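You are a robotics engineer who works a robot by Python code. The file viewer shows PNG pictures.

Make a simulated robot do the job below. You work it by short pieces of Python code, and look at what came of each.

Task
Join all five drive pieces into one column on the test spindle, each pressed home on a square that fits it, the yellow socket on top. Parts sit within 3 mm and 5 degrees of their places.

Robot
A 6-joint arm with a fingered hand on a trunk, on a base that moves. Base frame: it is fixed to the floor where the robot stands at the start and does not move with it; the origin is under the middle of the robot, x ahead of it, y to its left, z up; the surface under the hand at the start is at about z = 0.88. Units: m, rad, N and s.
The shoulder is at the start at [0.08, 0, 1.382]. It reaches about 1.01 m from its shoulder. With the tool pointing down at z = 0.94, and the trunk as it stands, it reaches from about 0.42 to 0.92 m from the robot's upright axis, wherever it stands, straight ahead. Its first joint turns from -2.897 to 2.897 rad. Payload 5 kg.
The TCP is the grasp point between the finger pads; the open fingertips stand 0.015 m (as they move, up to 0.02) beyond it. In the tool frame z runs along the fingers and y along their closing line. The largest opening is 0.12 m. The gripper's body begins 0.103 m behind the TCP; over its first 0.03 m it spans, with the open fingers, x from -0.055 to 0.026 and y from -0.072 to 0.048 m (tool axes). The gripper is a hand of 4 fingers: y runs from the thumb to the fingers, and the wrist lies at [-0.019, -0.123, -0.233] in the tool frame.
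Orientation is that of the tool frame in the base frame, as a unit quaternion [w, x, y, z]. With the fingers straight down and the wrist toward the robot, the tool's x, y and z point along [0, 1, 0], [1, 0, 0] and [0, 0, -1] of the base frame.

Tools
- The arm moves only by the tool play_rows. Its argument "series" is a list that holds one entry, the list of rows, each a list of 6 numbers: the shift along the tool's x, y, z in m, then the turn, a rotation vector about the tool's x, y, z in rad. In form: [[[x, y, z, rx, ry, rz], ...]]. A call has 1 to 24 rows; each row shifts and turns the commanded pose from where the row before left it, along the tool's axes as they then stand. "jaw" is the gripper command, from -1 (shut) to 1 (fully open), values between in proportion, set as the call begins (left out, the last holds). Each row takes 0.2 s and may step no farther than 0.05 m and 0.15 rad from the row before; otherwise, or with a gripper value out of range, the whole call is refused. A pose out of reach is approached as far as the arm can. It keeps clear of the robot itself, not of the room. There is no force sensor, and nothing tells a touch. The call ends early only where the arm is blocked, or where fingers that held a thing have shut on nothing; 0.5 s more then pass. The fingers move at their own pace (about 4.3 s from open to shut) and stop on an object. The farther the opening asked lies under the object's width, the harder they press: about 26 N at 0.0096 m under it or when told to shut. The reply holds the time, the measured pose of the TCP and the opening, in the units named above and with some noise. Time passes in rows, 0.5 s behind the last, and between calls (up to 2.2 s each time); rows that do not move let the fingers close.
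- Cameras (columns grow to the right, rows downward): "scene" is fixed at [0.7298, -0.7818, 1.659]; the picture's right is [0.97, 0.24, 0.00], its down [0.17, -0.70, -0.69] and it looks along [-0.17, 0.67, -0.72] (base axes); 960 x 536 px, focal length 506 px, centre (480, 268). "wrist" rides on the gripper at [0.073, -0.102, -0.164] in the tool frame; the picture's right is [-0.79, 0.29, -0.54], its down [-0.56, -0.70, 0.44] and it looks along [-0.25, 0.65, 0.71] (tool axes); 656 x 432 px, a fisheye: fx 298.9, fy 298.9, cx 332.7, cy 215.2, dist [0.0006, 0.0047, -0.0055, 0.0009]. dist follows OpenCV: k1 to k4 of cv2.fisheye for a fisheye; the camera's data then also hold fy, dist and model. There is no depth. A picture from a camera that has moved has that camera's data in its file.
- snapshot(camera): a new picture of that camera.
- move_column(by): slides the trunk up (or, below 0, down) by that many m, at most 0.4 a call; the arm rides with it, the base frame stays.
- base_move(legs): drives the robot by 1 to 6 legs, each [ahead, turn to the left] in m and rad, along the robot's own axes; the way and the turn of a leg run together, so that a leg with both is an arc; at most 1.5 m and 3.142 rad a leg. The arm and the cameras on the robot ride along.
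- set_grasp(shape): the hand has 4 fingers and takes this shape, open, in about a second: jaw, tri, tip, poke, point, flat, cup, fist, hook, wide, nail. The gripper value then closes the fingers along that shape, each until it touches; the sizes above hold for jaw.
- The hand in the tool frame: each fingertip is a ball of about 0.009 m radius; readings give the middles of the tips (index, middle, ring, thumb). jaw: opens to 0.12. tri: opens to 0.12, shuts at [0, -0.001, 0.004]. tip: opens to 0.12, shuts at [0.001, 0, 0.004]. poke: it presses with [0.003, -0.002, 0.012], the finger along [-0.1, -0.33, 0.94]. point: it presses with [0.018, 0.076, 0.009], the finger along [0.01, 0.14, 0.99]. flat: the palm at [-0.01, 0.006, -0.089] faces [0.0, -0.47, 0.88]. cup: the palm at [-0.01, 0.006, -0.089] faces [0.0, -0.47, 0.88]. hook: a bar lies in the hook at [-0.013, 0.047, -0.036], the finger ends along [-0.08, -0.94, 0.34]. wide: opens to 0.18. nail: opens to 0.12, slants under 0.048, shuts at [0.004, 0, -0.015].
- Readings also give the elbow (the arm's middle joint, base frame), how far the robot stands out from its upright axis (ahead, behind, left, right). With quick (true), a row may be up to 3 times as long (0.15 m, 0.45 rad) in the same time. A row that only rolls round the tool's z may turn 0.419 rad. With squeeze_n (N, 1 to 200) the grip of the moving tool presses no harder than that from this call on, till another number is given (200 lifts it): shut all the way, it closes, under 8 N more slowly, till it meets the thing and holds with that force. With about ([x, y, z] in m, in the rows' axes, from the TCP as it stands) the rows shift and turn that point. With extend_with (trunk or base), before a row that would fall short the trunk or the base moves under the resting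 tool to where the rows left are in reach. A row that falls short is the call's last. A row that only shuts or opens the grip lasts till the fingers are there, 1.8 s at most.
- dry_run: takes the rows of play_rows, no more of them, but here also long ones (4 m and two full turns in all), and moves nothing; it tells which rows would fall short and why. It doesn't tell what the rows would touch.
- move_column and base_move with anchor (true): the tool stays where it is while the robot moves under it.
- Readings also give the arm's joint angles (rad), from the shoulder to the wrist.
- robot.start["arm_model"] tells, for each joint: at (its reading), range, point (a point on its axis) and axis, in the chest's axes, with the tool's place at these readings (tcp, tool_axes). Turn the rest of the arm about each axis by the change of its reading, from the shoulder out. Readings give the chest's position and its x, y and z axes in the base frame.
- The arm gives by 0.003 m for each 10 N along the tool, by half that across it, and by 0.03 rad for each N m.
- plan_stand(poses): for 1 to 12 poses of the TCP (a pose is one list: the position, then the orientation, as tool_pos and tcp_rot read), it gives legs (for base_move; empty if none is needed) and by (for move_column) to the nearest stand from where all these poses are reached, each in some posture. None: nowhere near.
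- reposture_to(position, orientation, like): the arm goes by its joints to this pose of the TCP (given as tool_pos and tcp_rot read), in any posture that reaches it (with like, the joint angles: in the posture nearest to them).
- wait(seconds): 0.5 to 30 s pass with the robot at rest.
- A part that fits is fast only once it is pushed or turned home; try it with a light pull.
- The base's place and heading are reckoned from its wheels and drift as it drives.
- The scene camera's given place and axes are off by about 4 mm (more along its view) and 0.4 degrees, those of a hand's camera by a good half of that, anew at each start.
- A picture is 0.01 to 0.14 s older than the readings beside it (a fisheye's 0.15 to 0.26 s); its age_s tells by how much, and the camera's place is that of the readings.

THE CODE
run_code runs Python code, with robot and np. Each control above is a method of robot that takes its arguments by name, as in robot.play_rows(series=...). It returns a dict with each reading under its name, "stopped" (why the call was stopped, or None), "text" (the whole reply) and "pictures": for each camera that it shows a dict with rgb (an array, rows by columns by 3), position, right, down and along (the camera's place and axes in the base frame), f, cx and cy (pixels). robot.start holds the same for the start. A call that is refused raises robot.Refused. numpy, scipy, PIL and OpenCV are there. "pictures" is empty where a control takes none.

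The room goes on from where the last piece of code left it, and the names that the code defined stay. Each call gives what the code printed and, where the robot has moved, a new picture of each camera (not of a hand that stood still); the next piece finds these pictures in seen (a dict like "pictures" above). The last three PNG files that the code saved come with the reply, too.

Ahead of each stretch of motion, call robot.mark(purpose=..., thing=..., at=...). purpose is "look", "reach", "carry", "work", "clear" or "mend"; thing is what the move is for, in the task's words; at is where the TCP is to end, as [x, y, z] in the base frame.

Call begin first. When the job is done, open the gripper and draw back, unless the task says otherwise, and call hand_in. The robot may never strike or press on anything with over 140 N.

Request:
begin()

```text
The code runs in /workdir/runs/start0.
time: 0.0
tool_pos: [0.6374, 0.3235, 1.1598]
tcp_rot: [0.001, 0.707, 0.707, -0.001]
finger_gap: 0.1196
shape: jaw
fingertips: [[0.0085, 0.0687, 0.0036], [-0.0141, 0.0692, 0.0052], [-0.0356, 0.0695, -0.0004], [0.0007, -0.0691, 0.0015]]
joint angles: [-0.611, 0.798, 0.0, 1.791, -0.389, -2.004, 0.34]
elbow: [0.3399, 0.1831, 1.1252]
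trunk travel left (down, up): [-0.661, 0.179]
robot x, y, heading: [-0.0046, -0.0013, 0.002]
stands out: [0.729, 0.296, 0.415, 0.338]
chest position: [-0.0004, -0.0001, 1.3813]
chest axes: [[1.0, 0.0, -0.0001], [0.0, 1.0, -0.0001], [0.0001, 0.0001, 1.0]]
at 0 s; pictures: scene, wrist
```

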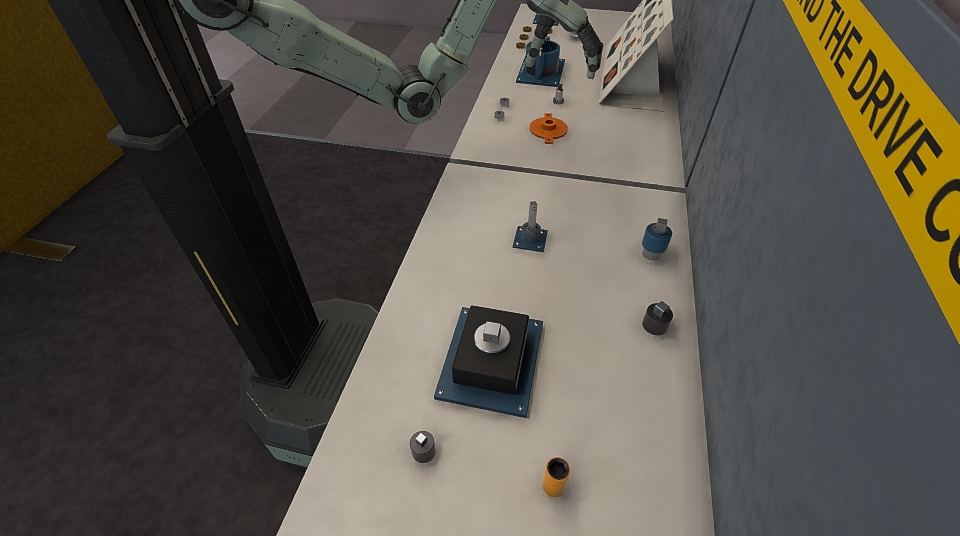

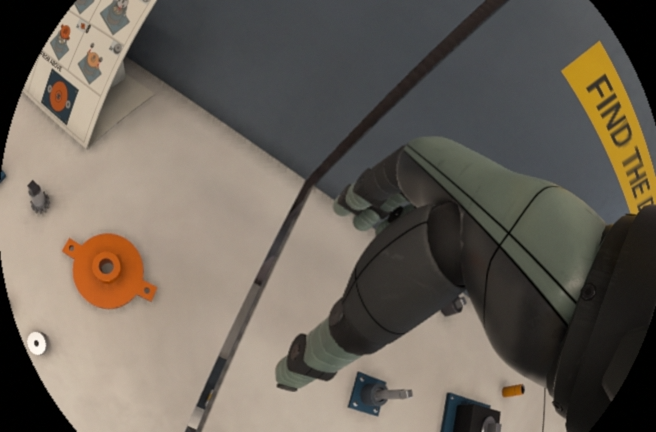

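```python
from PIL import Image
import cv2
st=robot.start
print({k:v for k,v in st.items() if k not in('pictures',)})
for c,p in st['pictures'].items():
    print(c,{k:v for k,v in p.items() if k!='rgb'})
sc=st['pictures']['scene']
def crop(p,cx,cy,w,h,s):
    im=p['rgb'] if isinstance(p,dict) else p
    x0=int(cx-w//2);y0=int(cy-h//2)
    return Image.fromarray(im).crop((x0,y0,x0+w,y0+h)).resize((w*s,h*s),Image.BICUBIC)
pts=[(531,226),(657,240),(657,319),(492,338),(422,447),(556,477)]
W=Image.new('RGB',(3*480,2*480))
for i,(x,y) in enumerate(pts):
    W.paste(crop(sc,x,y,60,60,8),(i%3*480,i//3*480))
W.save('a.png')
```

```text
{'stopped': None, 'text': 'time: 0.0\ntool_pos: [0.6374, 0.3235, 1.1598]\ntcp_rot: [0.001, 0.707, 0.707, -0.001]\nfinger_gap: 0.1196\nshape: jaw\nfingertips: [[0.0085, 0.0687, 0.0036], [-0.0141, 0.0692, 0.0052], [-0.0356, 0.0695, -0.0004], [0.0007, -0.0691, 0.0015]]\njoint angles: [-0.611, 0.798, 0.0, 1.791, -0.389, -2.004, 0.34]\nelbow: [0.3399, 0.1831, 1.1252]\ntrunk travel left (down, up): [-0.661, 0.179]\nrobot x, y, heading: [-0.0046, -0.0013, 0.002]\nstands out: [0.729, 0.296, 0.415, 0.338]\nchest position: [-0.0004, -0.0001, 1.3813]\nchest axes: [[1.0, 0.0, -0.0001], [0.0, 1.0, -0.0001], [0.0001, 0.0001, 1.0]]', 'time': 0.0, 'tool_pos': [0.6374, 0.3235, 1.1598], 'tcp_rot': [0.001, 0.707, 0.707, -0.001], 'finger_gap': 0.1196, 'shape': 'jaw', 'fingertips': [[0.0085, 0.0687, 0.0036], [-0.0141, 0.0692, 0.0052], [-0.0356, 0.0695, -0.0004], [0.0007, -0.0691, 0.0015]], 'joint angles': [-0.611, 0.798, 0.0, 1.791, -0.389, -2.004, 0.34], 'elbow': [0.3399, 0.1831, 1.1252], 'trunk travel left (down, up)': [-0.661, 0.179], 'robot x, y, heading': [-0.0046, -0.0013, 0.002], 'stands out': [0.729, 0.296, 0.415, 0.338], 'chest position': [-0.0004, -0.0001,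 1.3813], 'chest axes': [[1.0, 0.0, -0.0001], [0.0, 1.0, -0.0001], [0.0001, 0.0001, 1.0]], 'arm_model': {'at': [-0.61139, 0.79709, 0.0, 1.78984, -0.38973, -2.00381, 0.33999], 'range': [[-2.86234, 2.86234], [-1.15192, 2.16421], [0.0, 0.0], [0.03491, 2.56563], [-2.86234, 2.86234], [-2.00713, 2.00713], [-3.00197, 3.00197]], 'point': [[0.0799, -0.0002, 0.1051], [0.0799, -0.0002, 0.0001], [0.1514, 0.05, -0.0853], [0.3405, 0.1825, -0.2567], [0.4144, 0.2343, -0.1846], [0.514, 0.3041, 0.0119], [0.5561, 0.3042, -0.044]], 'axis': [[0.0001, 0.0001, -1.0], [0.574, -0.8189, 0.0], [0.0, 0.0, 0.0], [0.574, -0.8189, 0.0], [0.4311, 0.3021, 0.8502], [0.2664, -0.9429, 0.2], [0.6016, 0.0006, -0.7988]], 'slides': [False, False, False, False, False, False, False], 'tcp': [0.6369, 0.3237, -0.2211], 'tool_axes': [[-0.0001, 1.0, 0.0007], [1.0, 0.0001, -0.0002], [-0.0002, 0.0007, -1.0]]}}
scene {'position': array([ 0.7298, -0.7818,  1.659 ]), 'right': array([0.9705, 0.2413, 0.    ]), 'down': array([ 0.1747, -0.7025, -0.6899]), 'along': array([-0.1664,  0.6695, -0.7239]), 'f': 505.7, 'cx': 480.0, 'cy': 268.0, 'age_s': 0.085}
wrist {'position': array([0.5349, 0.3972, 1.3254]), 'right': array([ 0.2881, -0.7895,  0.542 ]), 'down': array([-0.7009, -0.5595, -0.4424]), 'along': array([ 0.6525, -0.2524, -0.7145]), 'f': 298.9, 'cx': 332.7, 'cy': 215.2, 'fy': 298.9, 'dist': array([ 0.0006,  0.0047, -0.0055,  0.0009]), 'model': 'fisheye', 'age_s': 0.179}
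at 0 s; pictures: a.png
```

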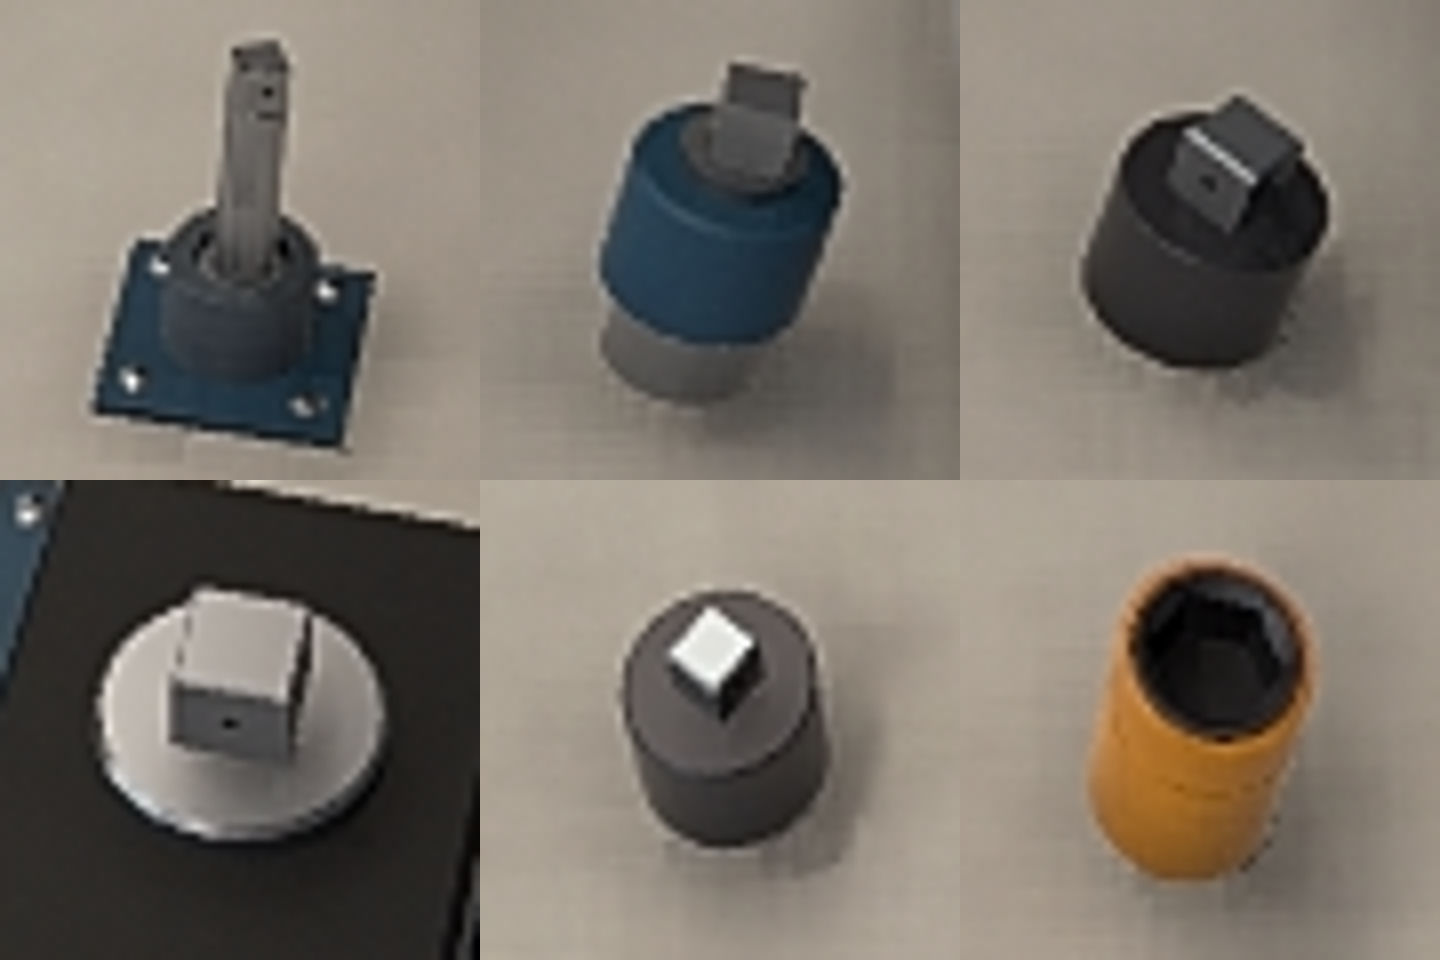

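```python
def avg(cam,n=12):
    ims=[]
    for i in range(n):
        r=robot.snapshot(camera=cam); p=r['pictures'][cam]; ims.append(p['rgb'].astype(float))
    q=dict(p); q['f32']=np.mean(ims,0); q['rgb']=np.clip(q['f32']+.5,0,255).astype(np.uint8); q['std']=np.std(ims,0).mean()
    return q
S0=avg('scene'); W0=avg('wrist',6)
print(S0['std'],W0['std'])
print({k:v for k,v in S0.items() if k not in('rgb','f32')})
def ray(p,u,v):
    x=(u-p['cx'])/p['f']; y=(v-p['cy'])/p.get('fy',p['f'])
    if p.get('model')=='fisheye':
        td=np.hypot(x,y); t=td; k=p['dist']
        for i in range(10): t=td/(1+k[0]*t**2+k[1]*t**4+k[2]*t**6+k[3]*t**8)
        d=np.array([x/td*np.sin(t),y/td*np.sin(t),np.cos(t)])
    else: d=np.array([x,y,1.])
    d=d[0]*np.array(p['right'])+d[1]*np.array(p['down'])+d[2]*np.array(p['along'])
    return d/np.linalg.norm(d)
def onz(p,u,v,z):
    d=ray(p,u,v); o=np.array(p['position']); return o+d*(z-o[2])/d[2]
def proj(p,X):
    X=np.asarray(X,float)-np.array(p['position'])
    x=X@np.array(p['right']);y=X@np.array(p['down']);z=X@np.array(p['along'])
    if p.get('model')=='fisheye':
        r=np.hypot(x,y);t=np.arctan2(r,z);k=p['dist']
        td=t*(1+k[0]*t**2+k[1]*t**4+k[2]*t**6+k[3]*t**8)
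        return np.stack([p['cx']+p['f']*td*x/r,p['cy']+p['fy']*td*y/r],-1)
    return np.stack([p['cx']+p['f']*x/z,p['cy']+p['f']*y/z],-1)
for n,(u,v) in dict(ext=(530,238),blue=(651.5,252),black=(655,324),spin=(490,360),grey=(423.5,452),yel=(553,487)).items():
    print(n,onz(S0,u,v,0.88))
W=Image.new('RGB',(3*480,2*480))
for i,(x,y) in enumerate(pts):
    W.paste(crop((255*(S0['f32']/255)**0.6).astype(np.uint8),x,y,60,60,8),(i%3*480,i//3*480))
W.save('a.png')
Image.fromarray(S0['rgb']).resize((1920,1072),Image.BICUBIC).save('b.png')
Image.fromarray(W0['rgb']).resize((1640,1080),Image.BICUBIC).save('c.png')
```

```text
0.7147977971832241 4.3163754578935505
{'position': array([ 0.7298, -0.7818,  1.659 ]), 'right': array([0.9705, 0.2413, 0.    ]), 'down': array([ 0.1747, -0.7025, -0.6899]), 'along': array([-0.1664,  0.6695, -0.7239]), 'f': 505.7, 'cx': 480.0, 'cy': 268.0, 'age_s': 0.085, 'std': np.float64(0.7147977971832241)}
ext [0.6376305  0.05658015 0.88      ]
blue [0.9042271  0.07652067 0.88      ]
black [ 0.91356799 -0.12455906  0.88      ]
spin [ 0.62394181 -0.28063023  0.88      ]
grey [ 0.56099075 -0.4726245   0.88      ]
yel [ 0.76739299 -0.47702679  0.88      ]
at 0 s; pictures: a.png, b.png, c.png
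```

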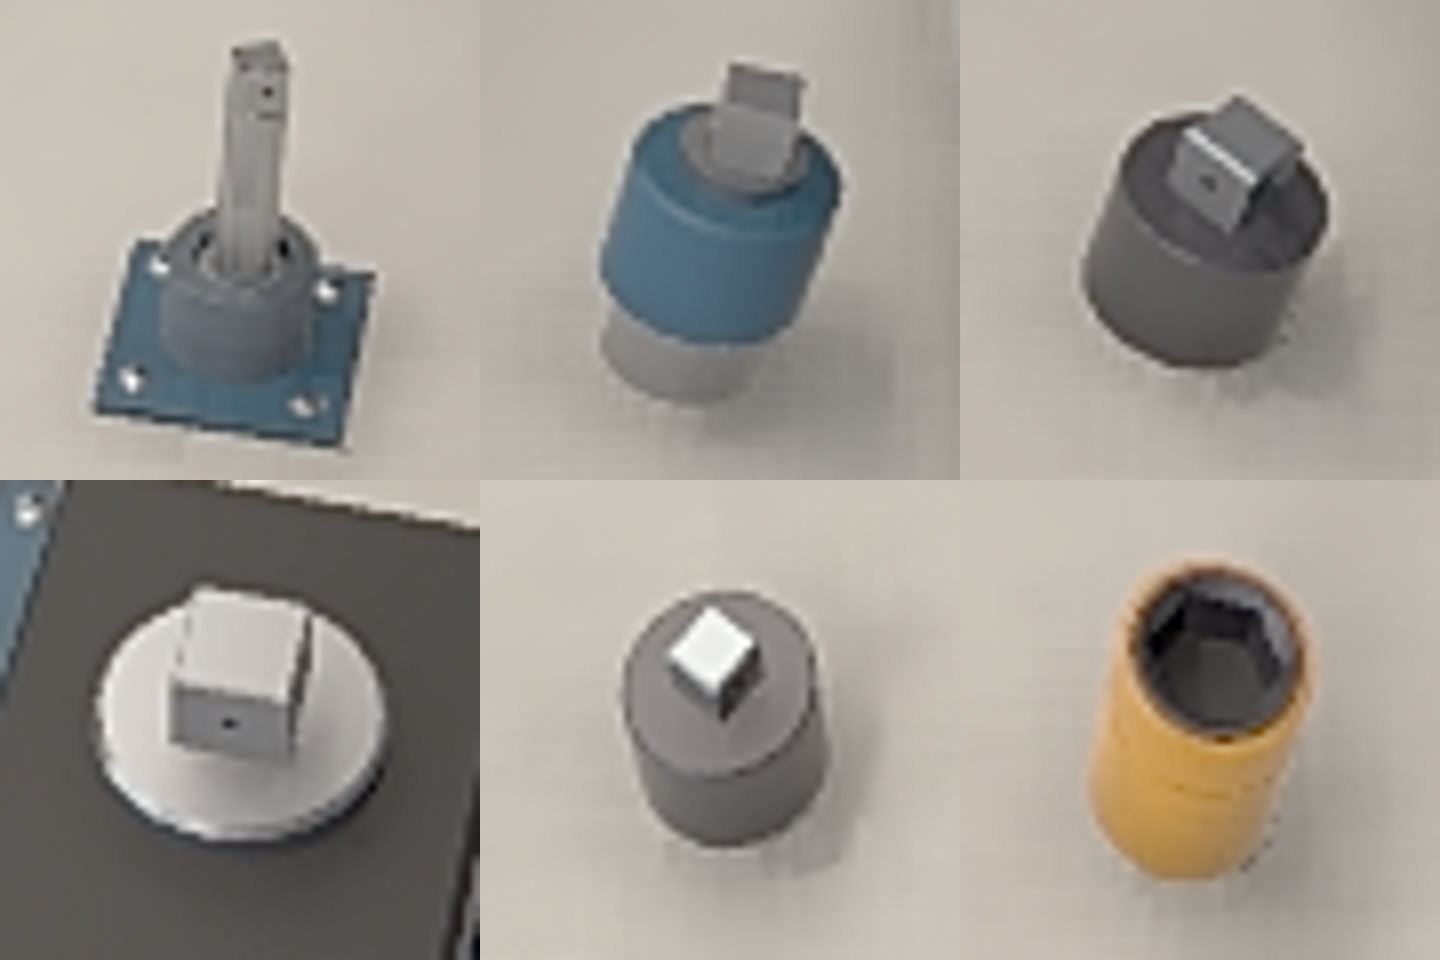

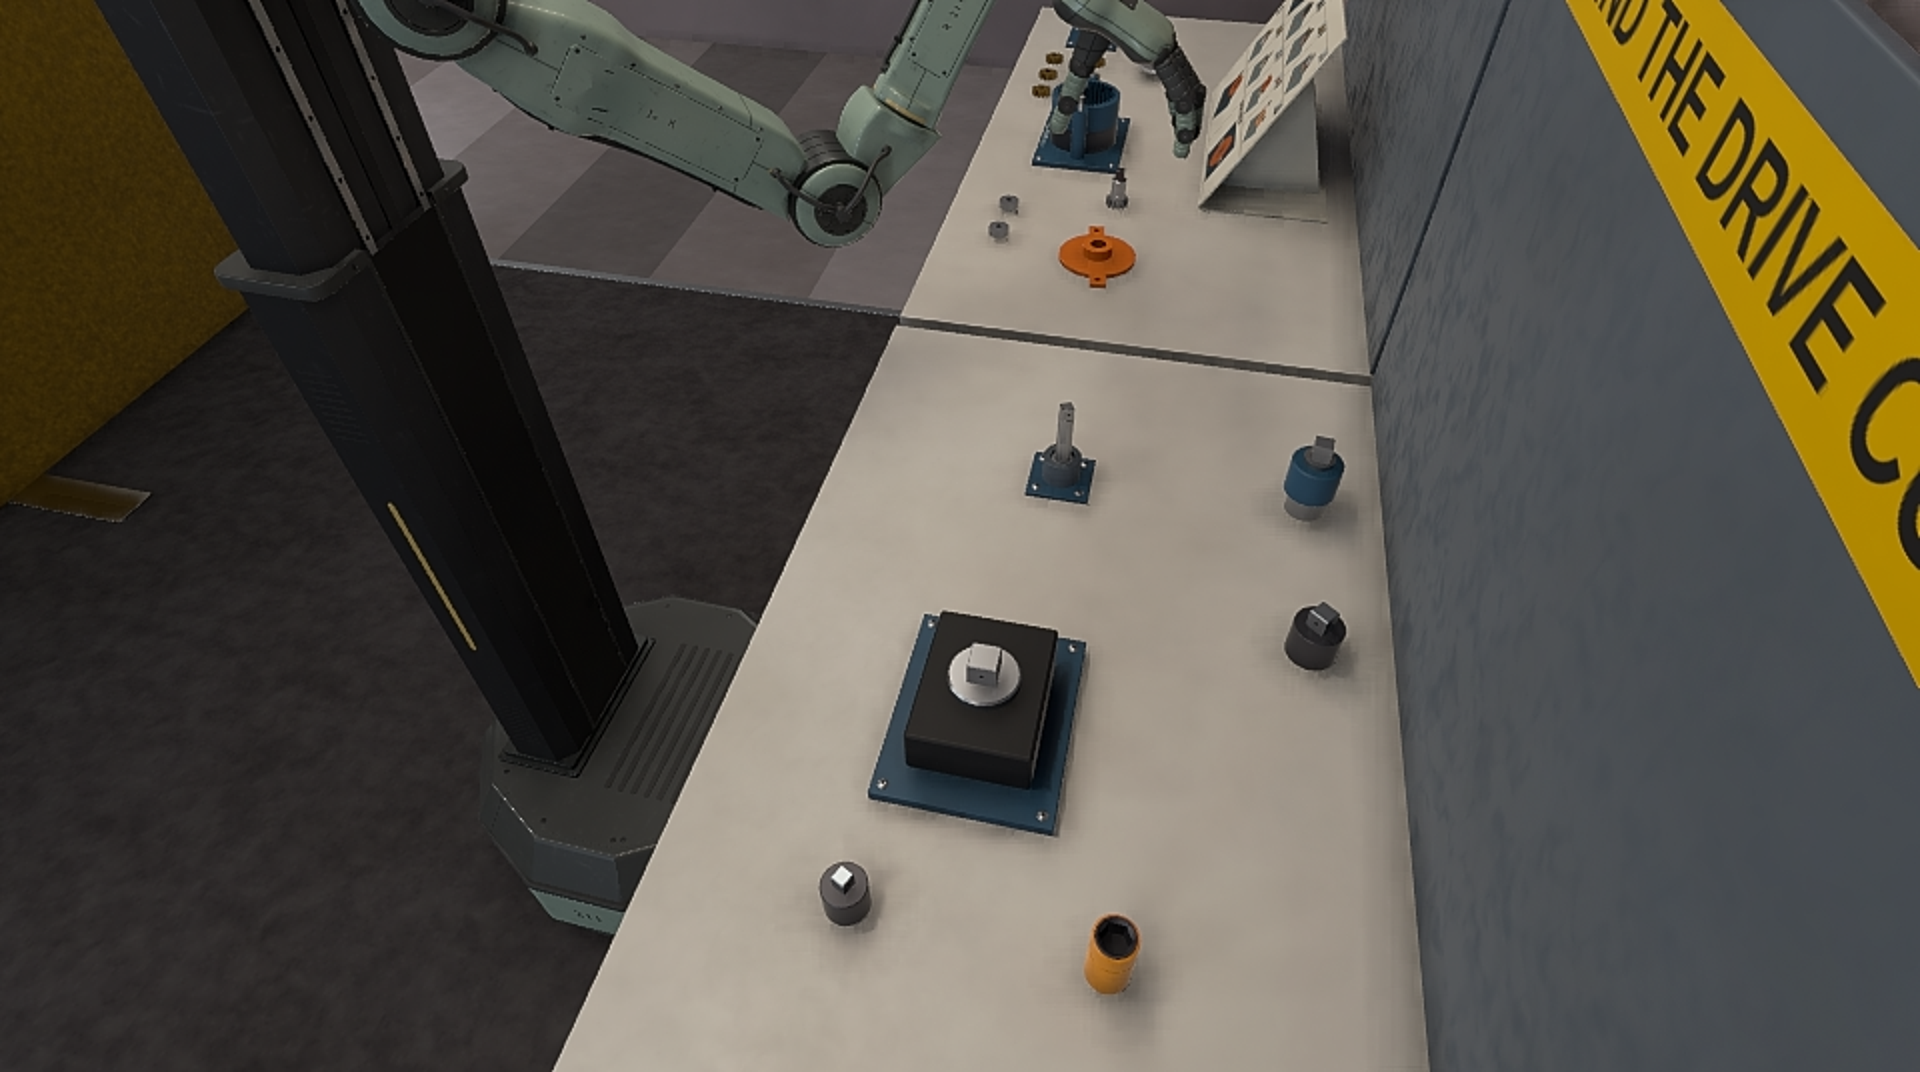

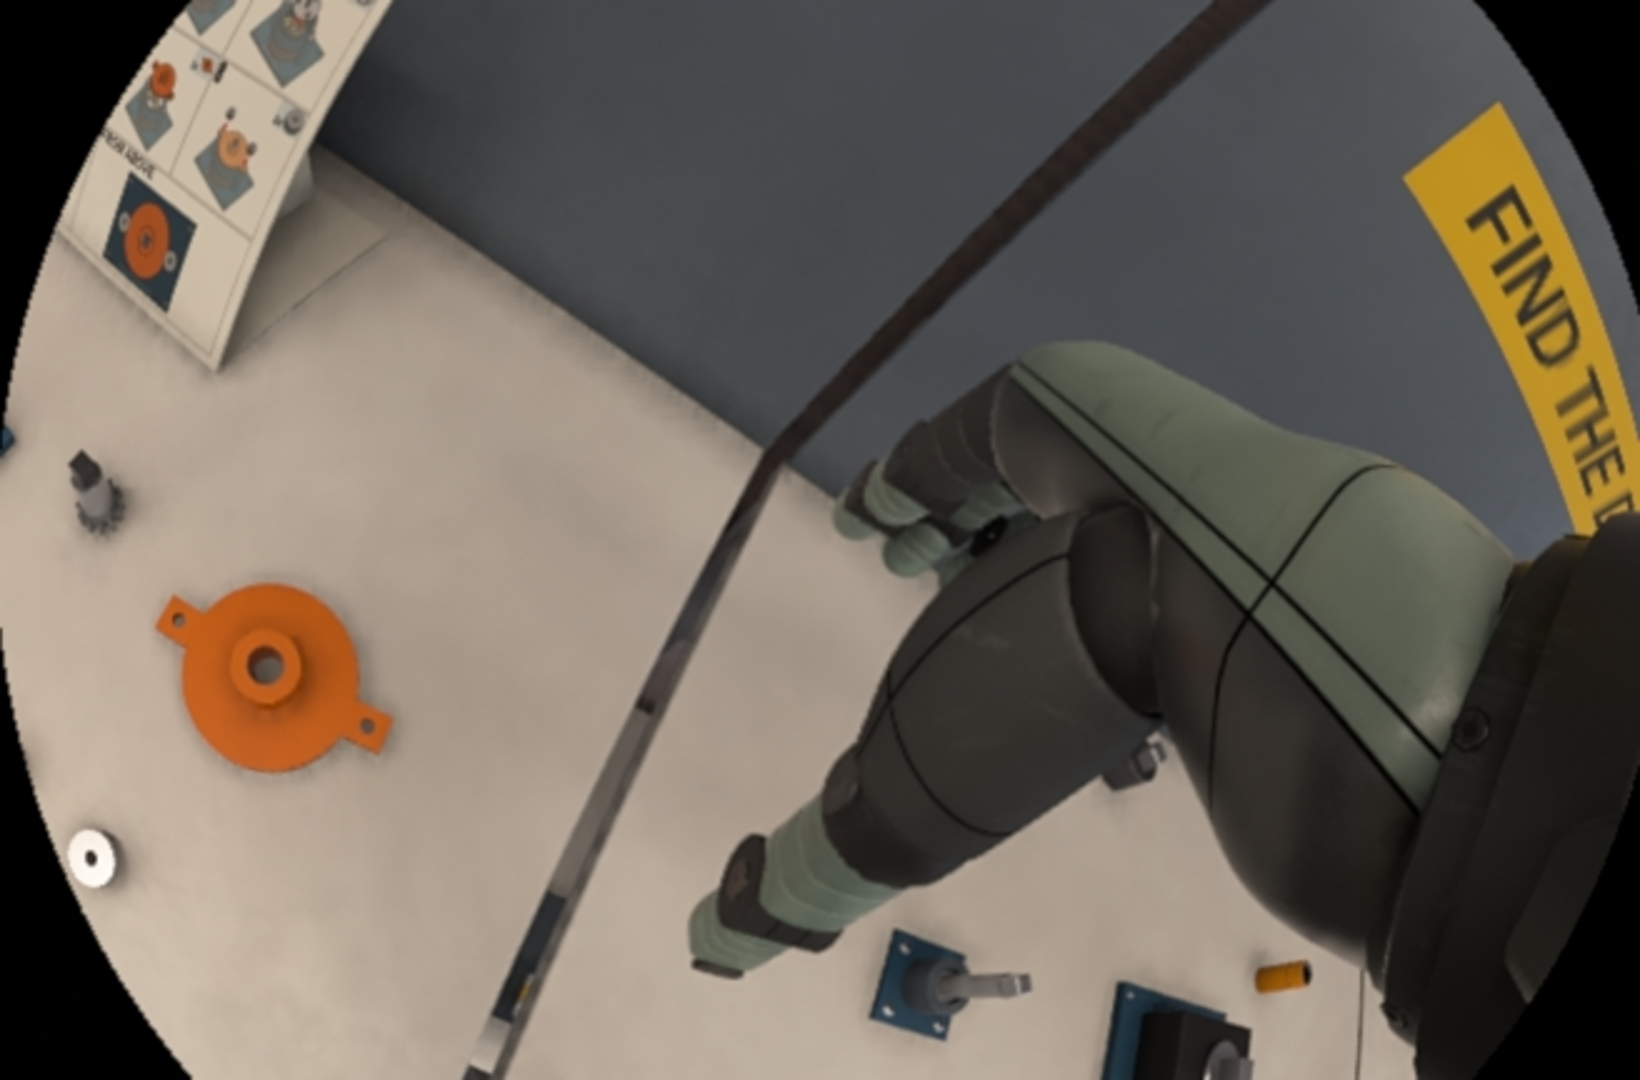

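```python
lib=r'''
import numpy as np, cv2
from scipy.spatial.transform import Rotation as Ro
from scipy.optimize import least_squares
from scipy import ndimage as ndi
from PIL import Image, ImageDraw
def rays(p,U,V):
    x=(U-p['cx'])/p['f']; y=(V-p['cy'])/p.get('fy',p['f'])
    if p.get('model')=='fisheye':
        td=np.hypot(x,y)+1e-12; t=td.copy(); k=p['dist']
        for i in range(4): t=td/(1+k[0]*t**2+k[1]*t**4+k[2]*t**6+k[3]*t**8)
        d=np.stack([x/td*np.sin(t),y/td*np.sin(t),np.cos(t)],-1)
    else:
        d=np.stack([x,y,np.ones_like(x)],-1); d/=np.linalg.norm(d,axis=-1,keepdims=True)
    return d
def camR(p):
    M=np.stack([p['right'],p['down'],p['along']],1); u,s,vt=np.linalg.svd(M); return u@vt
def Rz(a): return Ro.from_rotvec([0,0,a]).as_matrix()
def RV(v): return Ro.from_rotvec(v).as_matrix()
def q2R(q): return Ro.from_quat([q[1],q[2],q[3],q[0]]).as_matrix()
def R2q(R):
    q=Ro.from_matrix(R).as_quat(); return [q[3],q[0],q[1],q[2]]
# primitives in the part's frame: ('cyl',r,z0,z1[,x,y]) ; ('poly',normals,offsets)
def box(a,b,z0,z1,ch=0,yaw=0,c=(0,0)):
    N=[[1,0,0],[0,1,0],[-1,0,0],[0,-1,0],[0,0,1],[0,0,-1]]; D=[a/2,b/2,a/2,b/2,z1,-z0]
    if ch>0:
        for n,d in zip(N[:4],D[:4]):
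            N.append([n[0]*.70711,n[1]*.70711,.70711]); D.append((d+z1-ch)*.70711)
    N=np.array(N,float)@Rz(yaw).T; D=np.array(D)+N[:,:2]@np.array(c,float)
    return ('poly',N,D)
def cast(o,d,bodies):
    n=len(d); T=np.full(n,np.inf); ID=np.zeros(n,int); A=np.zeros(n); k=1; cyl=set()
    for (pos,R,prims) in bodies:
        oo=R.T@(o-pos); dd=d@R
        for pr in prims:
            if pr[0]=='cyl':
                r,z0,z1=pr[1:4]; ox,oy=oo[0],oo[1]
                if len(pr)>4: ox-=pr[4]; oy-=pr[5]
                a=dd[:,0]**2+dd[:,1]**2; b=ox*dd[:,0]+oy*dd[:,1]; c=ox*ox+oy*oy-r*r
                disc=b*b-a*c; s=np.sqrt(np.maximum(disc,0)); t0=(-b-s)/a; t1=(-b+s)/a
                ta=(z0-oo[2])/dd[:,2]; tb=(z1-oo[2])/dd[:,2]; tn=np.minimum(ta,tb); tf=np.maximum(ta,tb)
                t=np.maximum(t0,tn); h=(disc>0)&(t<np.minimum(t1,tf))&(t<T)&(t>0)
                T[h]=t[h]; ID[h]=k+(t0[h]<tn[h]); A[h]=np.arctan2(oy+t[h]*dd[h,1],ox+t[h]*dd[h,0]); cyl.add(k); k+=2
            else:
                N,D=pr[1:3]; den=dd@N.T; num=D-N@oo
                with np.errstate(all='ignore'): t=num/den
                tn=np.where(den<0,t,-np.inf); tf=np.where(den>0,t,np.inf).min(1); f=tn.argmax(1); t=tn.max(1)
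                h=(t<tf)&(t<T)&(t>0); T[h]=t[h]; ID[h]=k+f[h]; k+=len(N)
    return ID,A,cyl,T
class View:
    def __init__(s,p,bb,ss=5,mask=None,sig=None,band=3):
        s.p=p; s.bb=[int(v) for v in bb]; x0,y0,x1,y1=s.bb; H,Wd=p['rgb'].shape[:2]
        x0=max(x0,0);y0=max(y0,0);x1=min(x1,Wd);y1=min(y1,H); s.bb=[x0,y0,x1,y1]
        s.w=x1-x0; s.h=y1-y0; s.ss=ss
        J,I=np.meshgrid(np.arange(s.w*ss),np.arange(s.h*ss))
        U=x0+(J+((I*2)%ss+.5)/ss)/ss-PC; V=y0+(I+((J*2+1)%ss+.5)/ss)/ss-PC
        s.d=rays(p,U.ravel(),V.ravel()); s.pix=((I//ss)*s.w+J//ss).ravel()
        s.im=np.asarray(p.get('f32',p['rgb']),float)[y0:y1,x0:x1]
        s.m0=np.ones((s.h,s.w),bool) if mask is None else mask[y0:y1,x0:x1].copy(); s.m=s.m0
        s.fish=p.get('model')=='fisheye'; s.sig=sig; s.band=band
        s.o=np.array(p['position'],float); s.R=camR(p); s.wt=np.ones(s.h*s.w)
    def psf(s,a):
        if s.fish: return cv2.GaussianBlur(a,(0,0),s.sig or 0.75,borderType=cv2.BORDER_REPLICATE)
        k=0.5 if s.sig is None else s.sig
        return a*(1+k)-k*cv2.GaussianBlur(a,(0,0),1.0,borderType=cv2.BORDER_REPLICATE)
    def res(s,bodies,o=None,R=None,setup=False):
        o=s.o if o is None else o; R=s.R if R is None else R
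        ID,A,cyl,T=cast(o,s.d@R.T,bodies); n=s.w*s.h
        ids=np.unique(ID); cov=[s.psf((np.bincount(s.pix[ID==i],minlength=n)/s.ss**2).reshape(s.h,s.w)) for i in ids]
        if setup:
            s.ID=ID.reshape(s.h*s.ss,-1)
            e=np.zeros((s.h,s.w),bool)
            for c in cov: e|=(c>.15)&(c<.85)
            s.m=s.m0&ndi.binary_dilation(e,iterations=s.band)
        Y,X=np.mgrid[:s.h,:s.w]; B=[]; reg=[]
        for i,c in zip(ids,cov):
            tot=(c*s.m).sum()
            if tot<0.3: 
                B.append(c); reg.append(1e-2); continue
            B.append(c); reg.append(1e-3)
            x=(X-(c*X).sum()/c.sum())/s.w*4; y=(Y-(c*Y).sum()/c.sum())/s.w*4
            fs=[x,y]
            if i==0 or i in cyl or c.sum()>60: fs+=[x*x,x*y,y*y]
            if i==0 or i in cyl: fs+=[x**3,x*x*y,x*y*y,y**3]
            for f in fs: B.append(c*f); reg.append(0.05)
        B=np.stack(B,-1).reshape(n,-1); m=s.m.ravel(); w=s.wt[m][:,None]; Bm=B[m]*w; y=(s.im.reshape(n,3)[m]-100)*w
        C=np.linalg.solve(Bm.T@Bm+np.diag(reg),Bm.T@y); r=Bm@C-y
        if setup:
            s.model=(B@C+100).reshape(s.h,s.w,3); e=np.sqrt(((s.model-s.im)**2).mean(-1)).ravel()
            s.rms=np.sqrt((e[m]**2).mean()); sc=max(6,2.5*np.median(e[m])); s.wt=1/(1+(e/sc)**2)**.25
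        return r.ravel()
    def show(s,size=450,gam=0.7):
        k=max(1,size//max(s.w,s.h)); g=lambda a:(255*(np.clip(a,0,255)/255)**gam).astype(np.uint8)
        a=cv2.resize(g(s.im),None,fx=k,fy=k,interpolation=cv2.INTER_CUBIC)
        b=cv2.resize(g(np.where(s.m[...,None],s.model,s.im*.5)),None,fx=k,fy=k,interpolation=cv2.INTER_CUBIC)
        I=cv2.resize(s.ID.astype(np.uint8),(s.w*k,s.h*k),interpolation=cv2.INTER_NEAREST)
        e=(I!=np.roll(I,1,0))|(I!=np.roll(I,1,1)); c=a.copy(); c[e]=[255,0,0]
        return np.hstack([a,c,b])
PC=0.5
def fit(P,free,terms,iters=8,prior=None,verbose=False):
    """terms: list of (view, fn(P)->(bodies,o,R), keys or None); free: name->step; prior: name->(mean,sigma)"""
    P=dict(P); ks=list(free); prior=prior or {}
    def ev(t,P,setup=False): return t[0].res(*t[1](P),setup=setup)
    for it in range(iters):
        H=np.zeros((len(ks),)*2); g=np.zeros(len(ks)); c0=0; sgs=[]
        for t in terms:
            ev(t,P,True); r=ev(t,P); sg=max(np.sqrt((r**2).mean()),1.5)*4; sgs.append(sg); J=np.zeros((len(r),len(ks)))
            for j,k in enumerate(ks):
                if len(t)>2 and t[2] is not None and not k.startswith(tuple(t[2])): continue
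                J[:,j]=(ev(t,{**P,k:P[k]+free[k]})-ev(t,{**P,k:P[k]-free[k]}))/2
            H+=J.T@J/sg**2; g+=J.T@r/sg**2; c0+=r@r/sg**2
        pc=lambda P:sum(((P[k]-m)/s_)**2 for k,(m,s_) in prior.items() if k in free)
        for j,k in enumerate(ks):
            if k in prior: m,s_=prior[k]; H[j,j]+=(free[k]/s_)**2; g[j]+=(P[k]-m)*free[k]/s_**2
        c0+=pc(P); dx=-np.linalg.solve(H+np.eye(len(ks))*0.01,g); best=(c0,P,0)
        for a in (1,2,4,.4):
            if a==4 and best[2]!=2: continue
            if a==.4 and best[2]!=0: continue
            Q={**P,**{k:P[k]+a*dx[j]*free[k] for j,k in enumerate(ks)}}
            c=sum((ev(t,Q)**2).sum()/sg**2 for t,sg in zip(terms,sgs))+pc(Q)
            if c<best[0]: best=(c,Q,a)
        P=best[1]
        if verbose: print(it,c0,best[0],best[2])
        if c0-best[0]<0.02: break
    for t in terms: ev(t,P,True)
    sd=np.sqrt(np.diag(np.linalg.inv(H+np.eye(len(ks))*1e-6)))
    return P,{k:sd[j]*free[k] for j,k in enumerate(ks)}
def sheet(ims,name):
    w=max(i.shape[1] for i in ims); Image.fromarray(np.vstack([np.pad(i,((0,2),(0,w-i.shape[1]),(0,0))) for i in ims])).save(name)
def rep(P,sd): print('  '.join(f"{k}={np.degrees(P[k]):.2f}±{np.degrees(sd[k]):.2f}°" if k.split('_')[-1] in('yaw','tx','ty','rx','ry','rz','byaw') else f"{k}={P[k]*1000:.2f}±{sd[k]*1000:.2f}" for k in sd))
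'''
open('lib.py','w').write(lib); exec(lib)
import time,os
print(os.cpu_count())
def prims(n,P):
    g=lambda k:P[n+'_'+k]
    if n in('K','G'): return [('cyl',g('r'),0,g('h')),box(g('a'),g('a'),g('h'),g('h')+g('l'),g('ch'))]
    if n=='B': return [('cyl',g('r0'),0,g('h0')),('cyl',g('r'),g('h0'),g('h1')),('cyl',g('r2'),g('h1'),g('h')),box(g('a'),g('a'),g('h'),g('h')+g('l'),g('ch'))]
    if n=='S': return [('cyl',g('r'),-g('t'),0),box(g('a'),g('a'),0,g('l'),g('ch'))]
    if n=='E': return [('cyl',g('r0'),0,g('h0')),('cyl',g('r'),g('h0'),g('h')),box(g('a'),g('a'),g('h'),g('h')+g('l'),g('ch'))]
    if n=='Y': return [('cyl',g('r'),0,g('h')),('cyl',g('ri'),g('h'),g('h')+1e-5)]
def body(n,P,pre=None):
    pre=pre or n; g=lambda k:P.get(pre+'_'+k,0)
    return (np.array([g('x'),g('y'),g('z')]),RV([g('tx'),g('ty'),0])@Rz(g('yaw')),prims(n,P))
def setp(P,n,**k): P.update({n+'_'+a:b for a,b in k.items()})
P={}
setp(P,'K',x=.9135,y=-.1235,z=.88,yaw=-.5,r=.026,h=.045,a=.019,l=.019,ch=.001)
setp(P,'G',x=.561,y=-.4726,z=.88,yaw=.9,r=.0185,h=.04,a=.0127,l=.013,ch=.001)
setp(P,'B',x=.904,y=.0765,z=.88,yaw=0.1,r0=.02,h0=.03,r=.029,h1=.075,r2=.016,h=.08,a=.019,l=.019,ch=.001)
setp(P,'Y',x=.7674,y=-.477,z=.88,yaw=0,r=.017,h=.06,ri=.015)
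s=onz(S0,492,337,.94); setp(P,'S',x=s[0],y=s[1],z=.94,yaw=0.1,r=.03,t=.005,a=.0254,l=.022,ch=.001)
VS={n:View(S0,bb) for n,bb in dict(K=(637,296,679,340),G=(405,426,441,468),B=(637,213,678,265),Y=(538,452,575,502),S=(471,317,514,358)).items()}
t=time.time()
for n,ks in dict(K='x y yaw r h a l',G='x y yaw r h a l',B='x y yaw r0 h0 r h1 r2 h a l',Y='x y r h ri',S='x y yaw r t a l').items():
    P,sd=fit(P,{n+'_'+k:(.03 if k=='yaw' else .0004) for k in ks.split()},[(VS[n],lambda P:([body(n,P)],))],iters=15); rep(P,sd); print(VS[n].rms,time.time()-t)
sheet([VS[n].show(330) for n in VS],'a.png')
print('wall',onz(S0,686,193,.88),onz(S0,714,535,.88),'edge',onz(S0,448,163,.88),onz(S0,277,535,.88))
```

```text
2
K_x=912.33±0.04  K_y=-126.98±0.08  K_yaw=-37.97±0.32°  K_r=23.52±0.05  K_h=38.22±0.15  K_a=19.13±0.11  K_l=20.55±0.13
5.9663109985709 1.3160943984985352
G_x=560.12±0.05  G_y=-471.49±0.07  G_yaw=66.26±0.53°  G_r=18.37±0.05  G_h=34.74±0.20  G_a=13.15±0.11  G_l=14.12±0.22
7.924541358593316 2.1222805976867676
B_x=902.79±0.07  B_y=70.96±0.24  B_yaw=33.48±2.22°  B_r0=19.80±0.23  B_h0=28.54±0.30  B_r=26.52±0.06  B_h1=67.16±0.24  B_r2=12.88±0.26  B_h=88.59±0.45  B_a=13.42±0.24  B_l=12.49±0.56
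8.190845882206943 6.349628210067749
Y_x=766.95±0.08  Y_y=-474.10±0.16  Y_r=16.99±0.08  Y_h=62.29±0.34  Y_ri=15.02±0.11
9.058656602627249 6.628798007965088
S_x=623.57±0.04  S_y=-270.71±0.08  S_yaw=1.99±0.35°  S_r=30.72±0.05  S_t=5.66±0.24  S_a=25.84±0.12  S_l=23.75±0.18
11.504435745596089 7.815344333648682
wall [0.98424773 0.31101613 0.88      ] [ 0.99819682 -0.48810643  0.88      ] edge [0.37550551 0.29159736 0.88      ] [ 0.3978101  -0.63738342  0.88      ]
at 0 s; pictures: a.png
```

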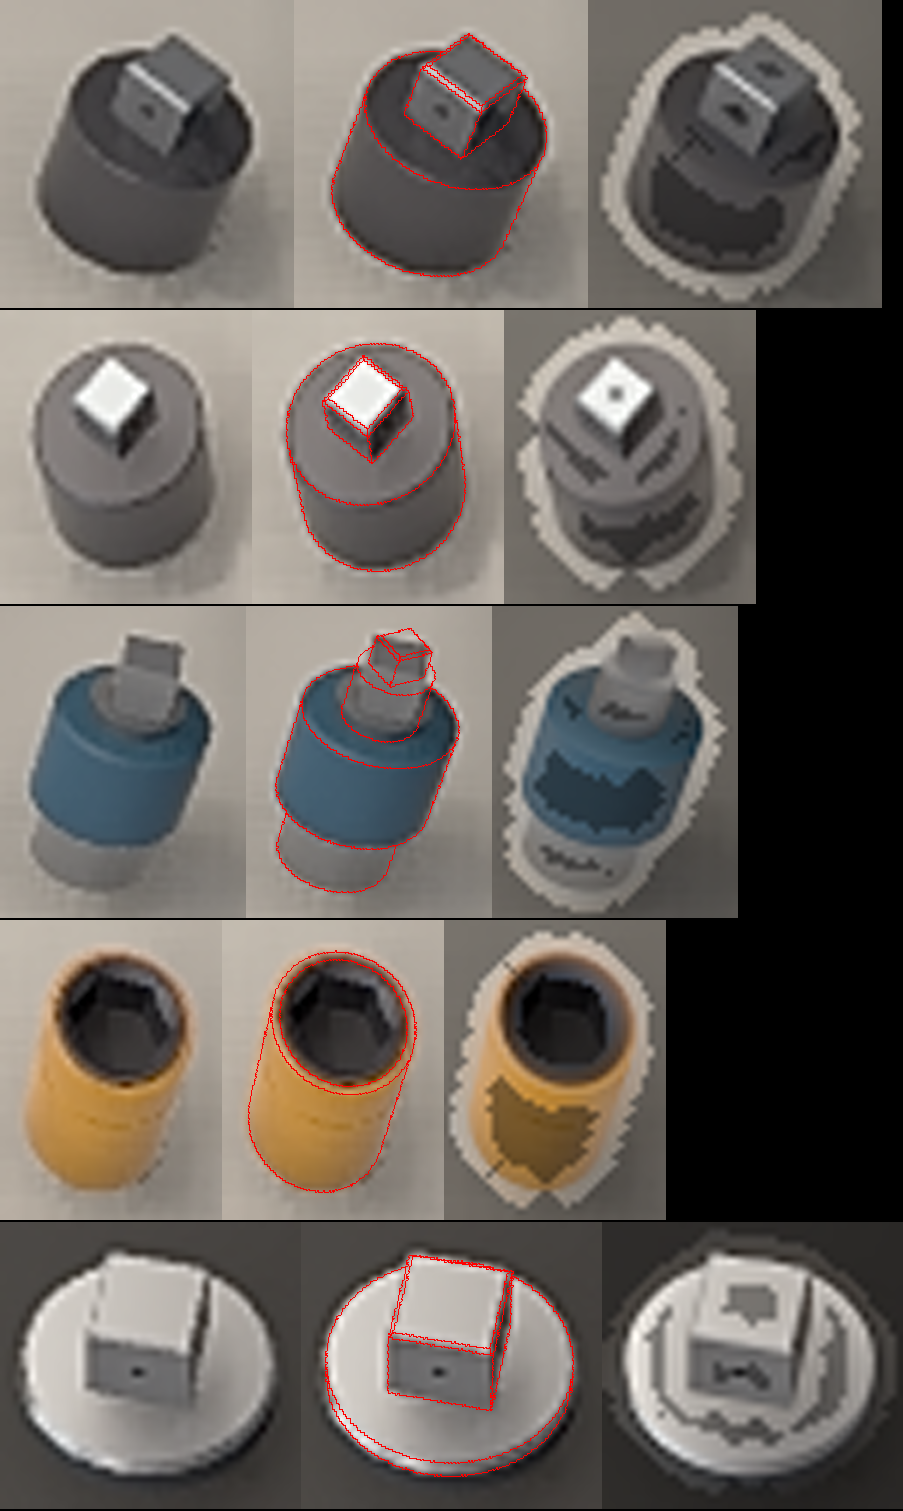

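```python
def fr(n,ks): return {n+'_'+k:(.03 if k in('yaw','byaw') else .015 if k in('tx','ty') else .0004) for k in ks.split()}
setp(P,'B',yaw=0.0,r2=.016,h=.075,a=.01905,l=.0205)
P,sd=fit(P,fr('B','x y yaw r0 h0 r h1 r2 h'),[(VS['B'],lambda P:([body('B',P)],))],iters=15); rep(P,sd)
P,sd=fit(P,fr('B','x y yaw r0 h0 r h1 r2 h a l'),[(VS['B'],lambda P:([body('B',P)],))],iters=15); rep(P,sd);print(VS['B'].rms)
print([onz(S0,u/2,v/2,.888).round(4) for u,v in [(869,793),(1053,828),(1086,642),(926,614)]])
print([onz(S0,u/2,v/2,.935).round(4) for u,v in [(904,735),(1036,758),(1058,629),(942,611)]])
setp(P,'T',byaw=.02,pa=.15,pb=.19,ph=.008,ba=.105,bb=.125,z=.88,ox=0,oy=0)
def stand(P): return (np.array([P['S_x']+P['T_ox'],P['S_y']+P['T_oy'],P['T_z']]),Rz(P['T_byaw']),[box(P['T_pa'],P['T_pb'],0,P['T_ph']),box(P['T_ba'],P['T_bb'],P['T_ph'],P['S_z']-P['S_t']-P['T_z'],.002)])
VS['T']=View(S0,(430,300,550,422),ss=3)
P,sd=fit(P,{**fr('S','x y z yaw r t a l'),**fr('T','byaw pa pb ph ba bb')},[(VS['T'],lambda P:([body('S',P),stand(P)],))],iters=25); rep(P,sd)
setp(P,'E',x=.638,y=.053,z=.884,yaw=.6,r0=.0125,h0=.03,r=.008,h=.095,a=.0127,l=.014,ch=.001)
setp(P,'H',r=.02,h=.036,pa=.068,ph=.004,z=.88,byaw=.02,x=.638,y=.053)
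def holder(P): return (np.array([P['H_x'],P['H_y'],P['H_z']]),Rz(P['H_byaw']),[box(P['H_pa'],P['H_pa'],0,P['H_ph']),('cyl',P['H_r'],0,P['H_h']),('cyl',.0145,0,P['H_h']+1e-5),('cyl',.0115,0,P['H_h']+2e-5)])
VS['E']=View(S0,(508,196,553,257))
P,sd=fit(P,{**fr('E','x y yaw r h'),**fr('H','x y r h pa')},[(VS['E'],lambda P:([body('E',P),holder(P)],))],iters=15); rep(P,sd)
sheet([VS[n].show(500) for n in 'BTE'],'a.png')
AM=st['arm_model']; q0=np.array(AM['at']); RNG=np.array(AM['range']); PT=np.array(AM['point']); AX=np.array(AM['axis'])
def fk(q,ch=np.array([0,0,1.3813])):
    R=np.eye(3); t=np.zeros(3); pts=[]
    for i in range(7):
        pts.append(R@PT[i]+t+ch)
        if i==2: continue
        Ri=RV(AX[i]/np.linalg.norm(AX[i])*(q[i]-q0[i])); t=t+R@(PT[i]-Ri@PT[i]); R=R@Ri
    return R@np.array(AM['tcp'])+t+ch, R@np.array(AM['tool_axes']).T, np.array(pts)
JI=[0,1,3,4,5,6]
def ik(p,R,qi=None,dz=0,bx=0):
    qi=q0 if qi is None else np.array(qi); ch=np.array([bx,0,1.3813+dz])
    def f(x):
        q=np.zeros(7); q[JI]=x; a,b,_=fk(q,ch); return np.r_[a-p,.3*Ro.from_matrix(b@R.T).as_rotvec()]
    s=least_squares(f,qi[JI]); q=np.zeros(7); q[JI]=s.x
    return q,np.linalg.norm(s.fun),min((q-RNG[:,0])[JI].min(),(RNG[:,1]-q)[JI].min()),fk(q,ch)[2][3]
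RD=np.array([[0,1,0],[1,0,0],[0,0,-1.]]).T
def TR(yaw,pitch=0): return Rz(np.radians(yaw))@RV([0,-np.radians(pitch),0])@RD
np.set_printoptions(precision=4,suppress=True,linewidth=160)
for n,p in dict(K=(.912,-.127,.905),B=(.903,.071,.93),G=(.56,-.4715,.90),E=(.638,.053,.96),Y=(.767,-.474,.92),S1=(.6236,-.27,.96),S5=(.6236,-.27,1.25)).items():
  for dz in (0,.17):
    out=[]
    for yaw in (-90,-60,-45,-30,-15,0,15,30,60):
        q,e,m,el=ik(np.array(p),TR(yaw),dz=dz); out.append(f"{yaw}:{'X' if e>1e-4 else ''}{m:.2f}")
    print(n,dz,out)
```

```text
B_x=902.80±0.06  B_y=70.98±0.17  B_yaw=-4.05±0.65°  B_r0=19.81±0.17  B_h0=28.52±0.22  B_r=26.51±0.05  B_h1=67.12±0.18  B_r2=16.12±0.21  B_h=74.28±0.16
B_x=902.83±0.06  B_y=71.04±0.18  B_yaw=-4.19±0.76°  B_r0=19.84±0.18  B_h0=28.46±0.22  B_r=26.52±0.05  B_h1=67.06±0.18  B_r2=16.26±0.22  B_h=74.67±0.34  B_a=18.99±0.20  B_l=20.00±0.34
5.213656358282892
[array([ 0.5503, -0.3794,  0.888 ]), array([ 0.7075, -0.3735,  0.888 ]), array([ 0.7035, -0.1757,  0.888 ]), array([ 0.5457, -0.1794,  0.888 ])]
[array([ 0.5733, -0.3456,  0.935 ]), array([ 0.6842, -0.3406,  0.935 ]), array([ 0.678 , -0.2041,  0.935 ]), array([ 0.5703, -0.2091,  0.935 ])]
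S_x=623.55±0.03  S_y=-270.35±0.07  S_z=939.23±0.12  S_yaw=2.19±0.37°  S_r=30.96±0.05  S_t=3.98±0.14  S_a=25.82±0.11  S_l=24.20±0.17  T_byaw=1.29±0.09°  T_pa=156.47±0.12  T_pb=186.70±0.30  T_ph=8.29±0.15  T_ba=111.86±0.11  T_bb=130.32±0.11
E_x=637.37±0.12  E_y=53.87±0.44  E_yaw=14.04±2.09°  E_r=8.25±0.10  E_h=94.52±0.54  H_x=637.79±0.08  H_y=53.48±0.09  H_r=20.68±0.18  H_h=34.35±0.27  H_pa=69.58±0.14
K 0 ['-90:X0.17', '-60:X0.17', '-45:X0.17', '-30:X0.17', '-15:X0.17', '0:X0.17', '15:X0.17', '30:X0.17', '60:X0.17']
K 0.17 ['-90:X0.17', '-60:X0.17', '-45:X0.17', '-30:X0.17', '-15:X0.17', '0:X0.17', '15:X0.17', '30:X0.17', '60:X0.17']
B 0 ['-90:X0.17', '-60:X0.17', '-45:X0.17', '-30:0.32', '-15:0.56', '0:0.59', '15:0.48', '30:X0.17', '60:X0.17']
B 0.17 ['-90:X0.17', '-60:X0.17', '-45:X0.17', '-30:X0.17', '-15:X0.17', '0:X0.17', '15:X0.17', '30:X0.17', '60:X0.17']
G 0 ['-90:0.51', '-60:0.66', '-45:0.69', '-30:0.67', '-15:0.62', '0:0.55', '15:0.47', '30:0.41', '60:X0.17']
G 0.17 ['-90:0.81', '-60:0.99', '-45:0.98', '-30:0.92', '-15:0.79', '0:0.56', '15:X0.17', '30:X0.17', '60:X0.17']
E 0 ['-90:-0.15', '-60:0.07', '-45:0.18', '-30:0.27', '-15:0.34', '0:0.37', '15:0.37', '30:0.33', '60:0.18']
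E 0.17 ['-90:0.20', '-60:0.44', '-45:0.57', '-30:0.70', '-15:0.80', '0:0.85', '15:0.84', '30:0.77', '60:0.55']
Y 0 ['-90:X0.17', '-60:X0.17', '-45:0.41', '-30:0.29', '-15:X0.17', '0:X0.17', '15:X0.17', '30:X0.17', '60:X0.17']
Y 0.17 ['-90:X0.17', '-60:X0.17', '-45:X0.17', '-30:X0.17', '-15:X0.17', '0:X0.17', '15:X0.17', '30:X0.17', '60:X0.17']
S1 0 ['-90:0.15', '-60:0.34', '-45:0.40', '-30:0.43', '-15:0.43', '0:0.39', '15:0.32', '30:0.24', '60:0.06']
S1 0.17 ['-90:0.51', '-60:0.76', '-45:0.85', '-30:0.89', '-15:0.88', '0:0.81', '15:0.72', '30:0.61', '60:0.45']
S5 0 ['-90:-0.27', '-60:-0.22', '-45:-0.21', '-30:-0.20', '-15:-0.19', '0:-0.17', '15:-0.18', '30:-0.20', '60:-0.30']
S5 0.17 ['-90:-0.06', '-60:0.07', '-45:0.11', '-30:0.14', '-15:0.14', '0:0.12', '15:0.08', '30:0.02', '60:-0.13']
at 0 s; pictures: a.png
```

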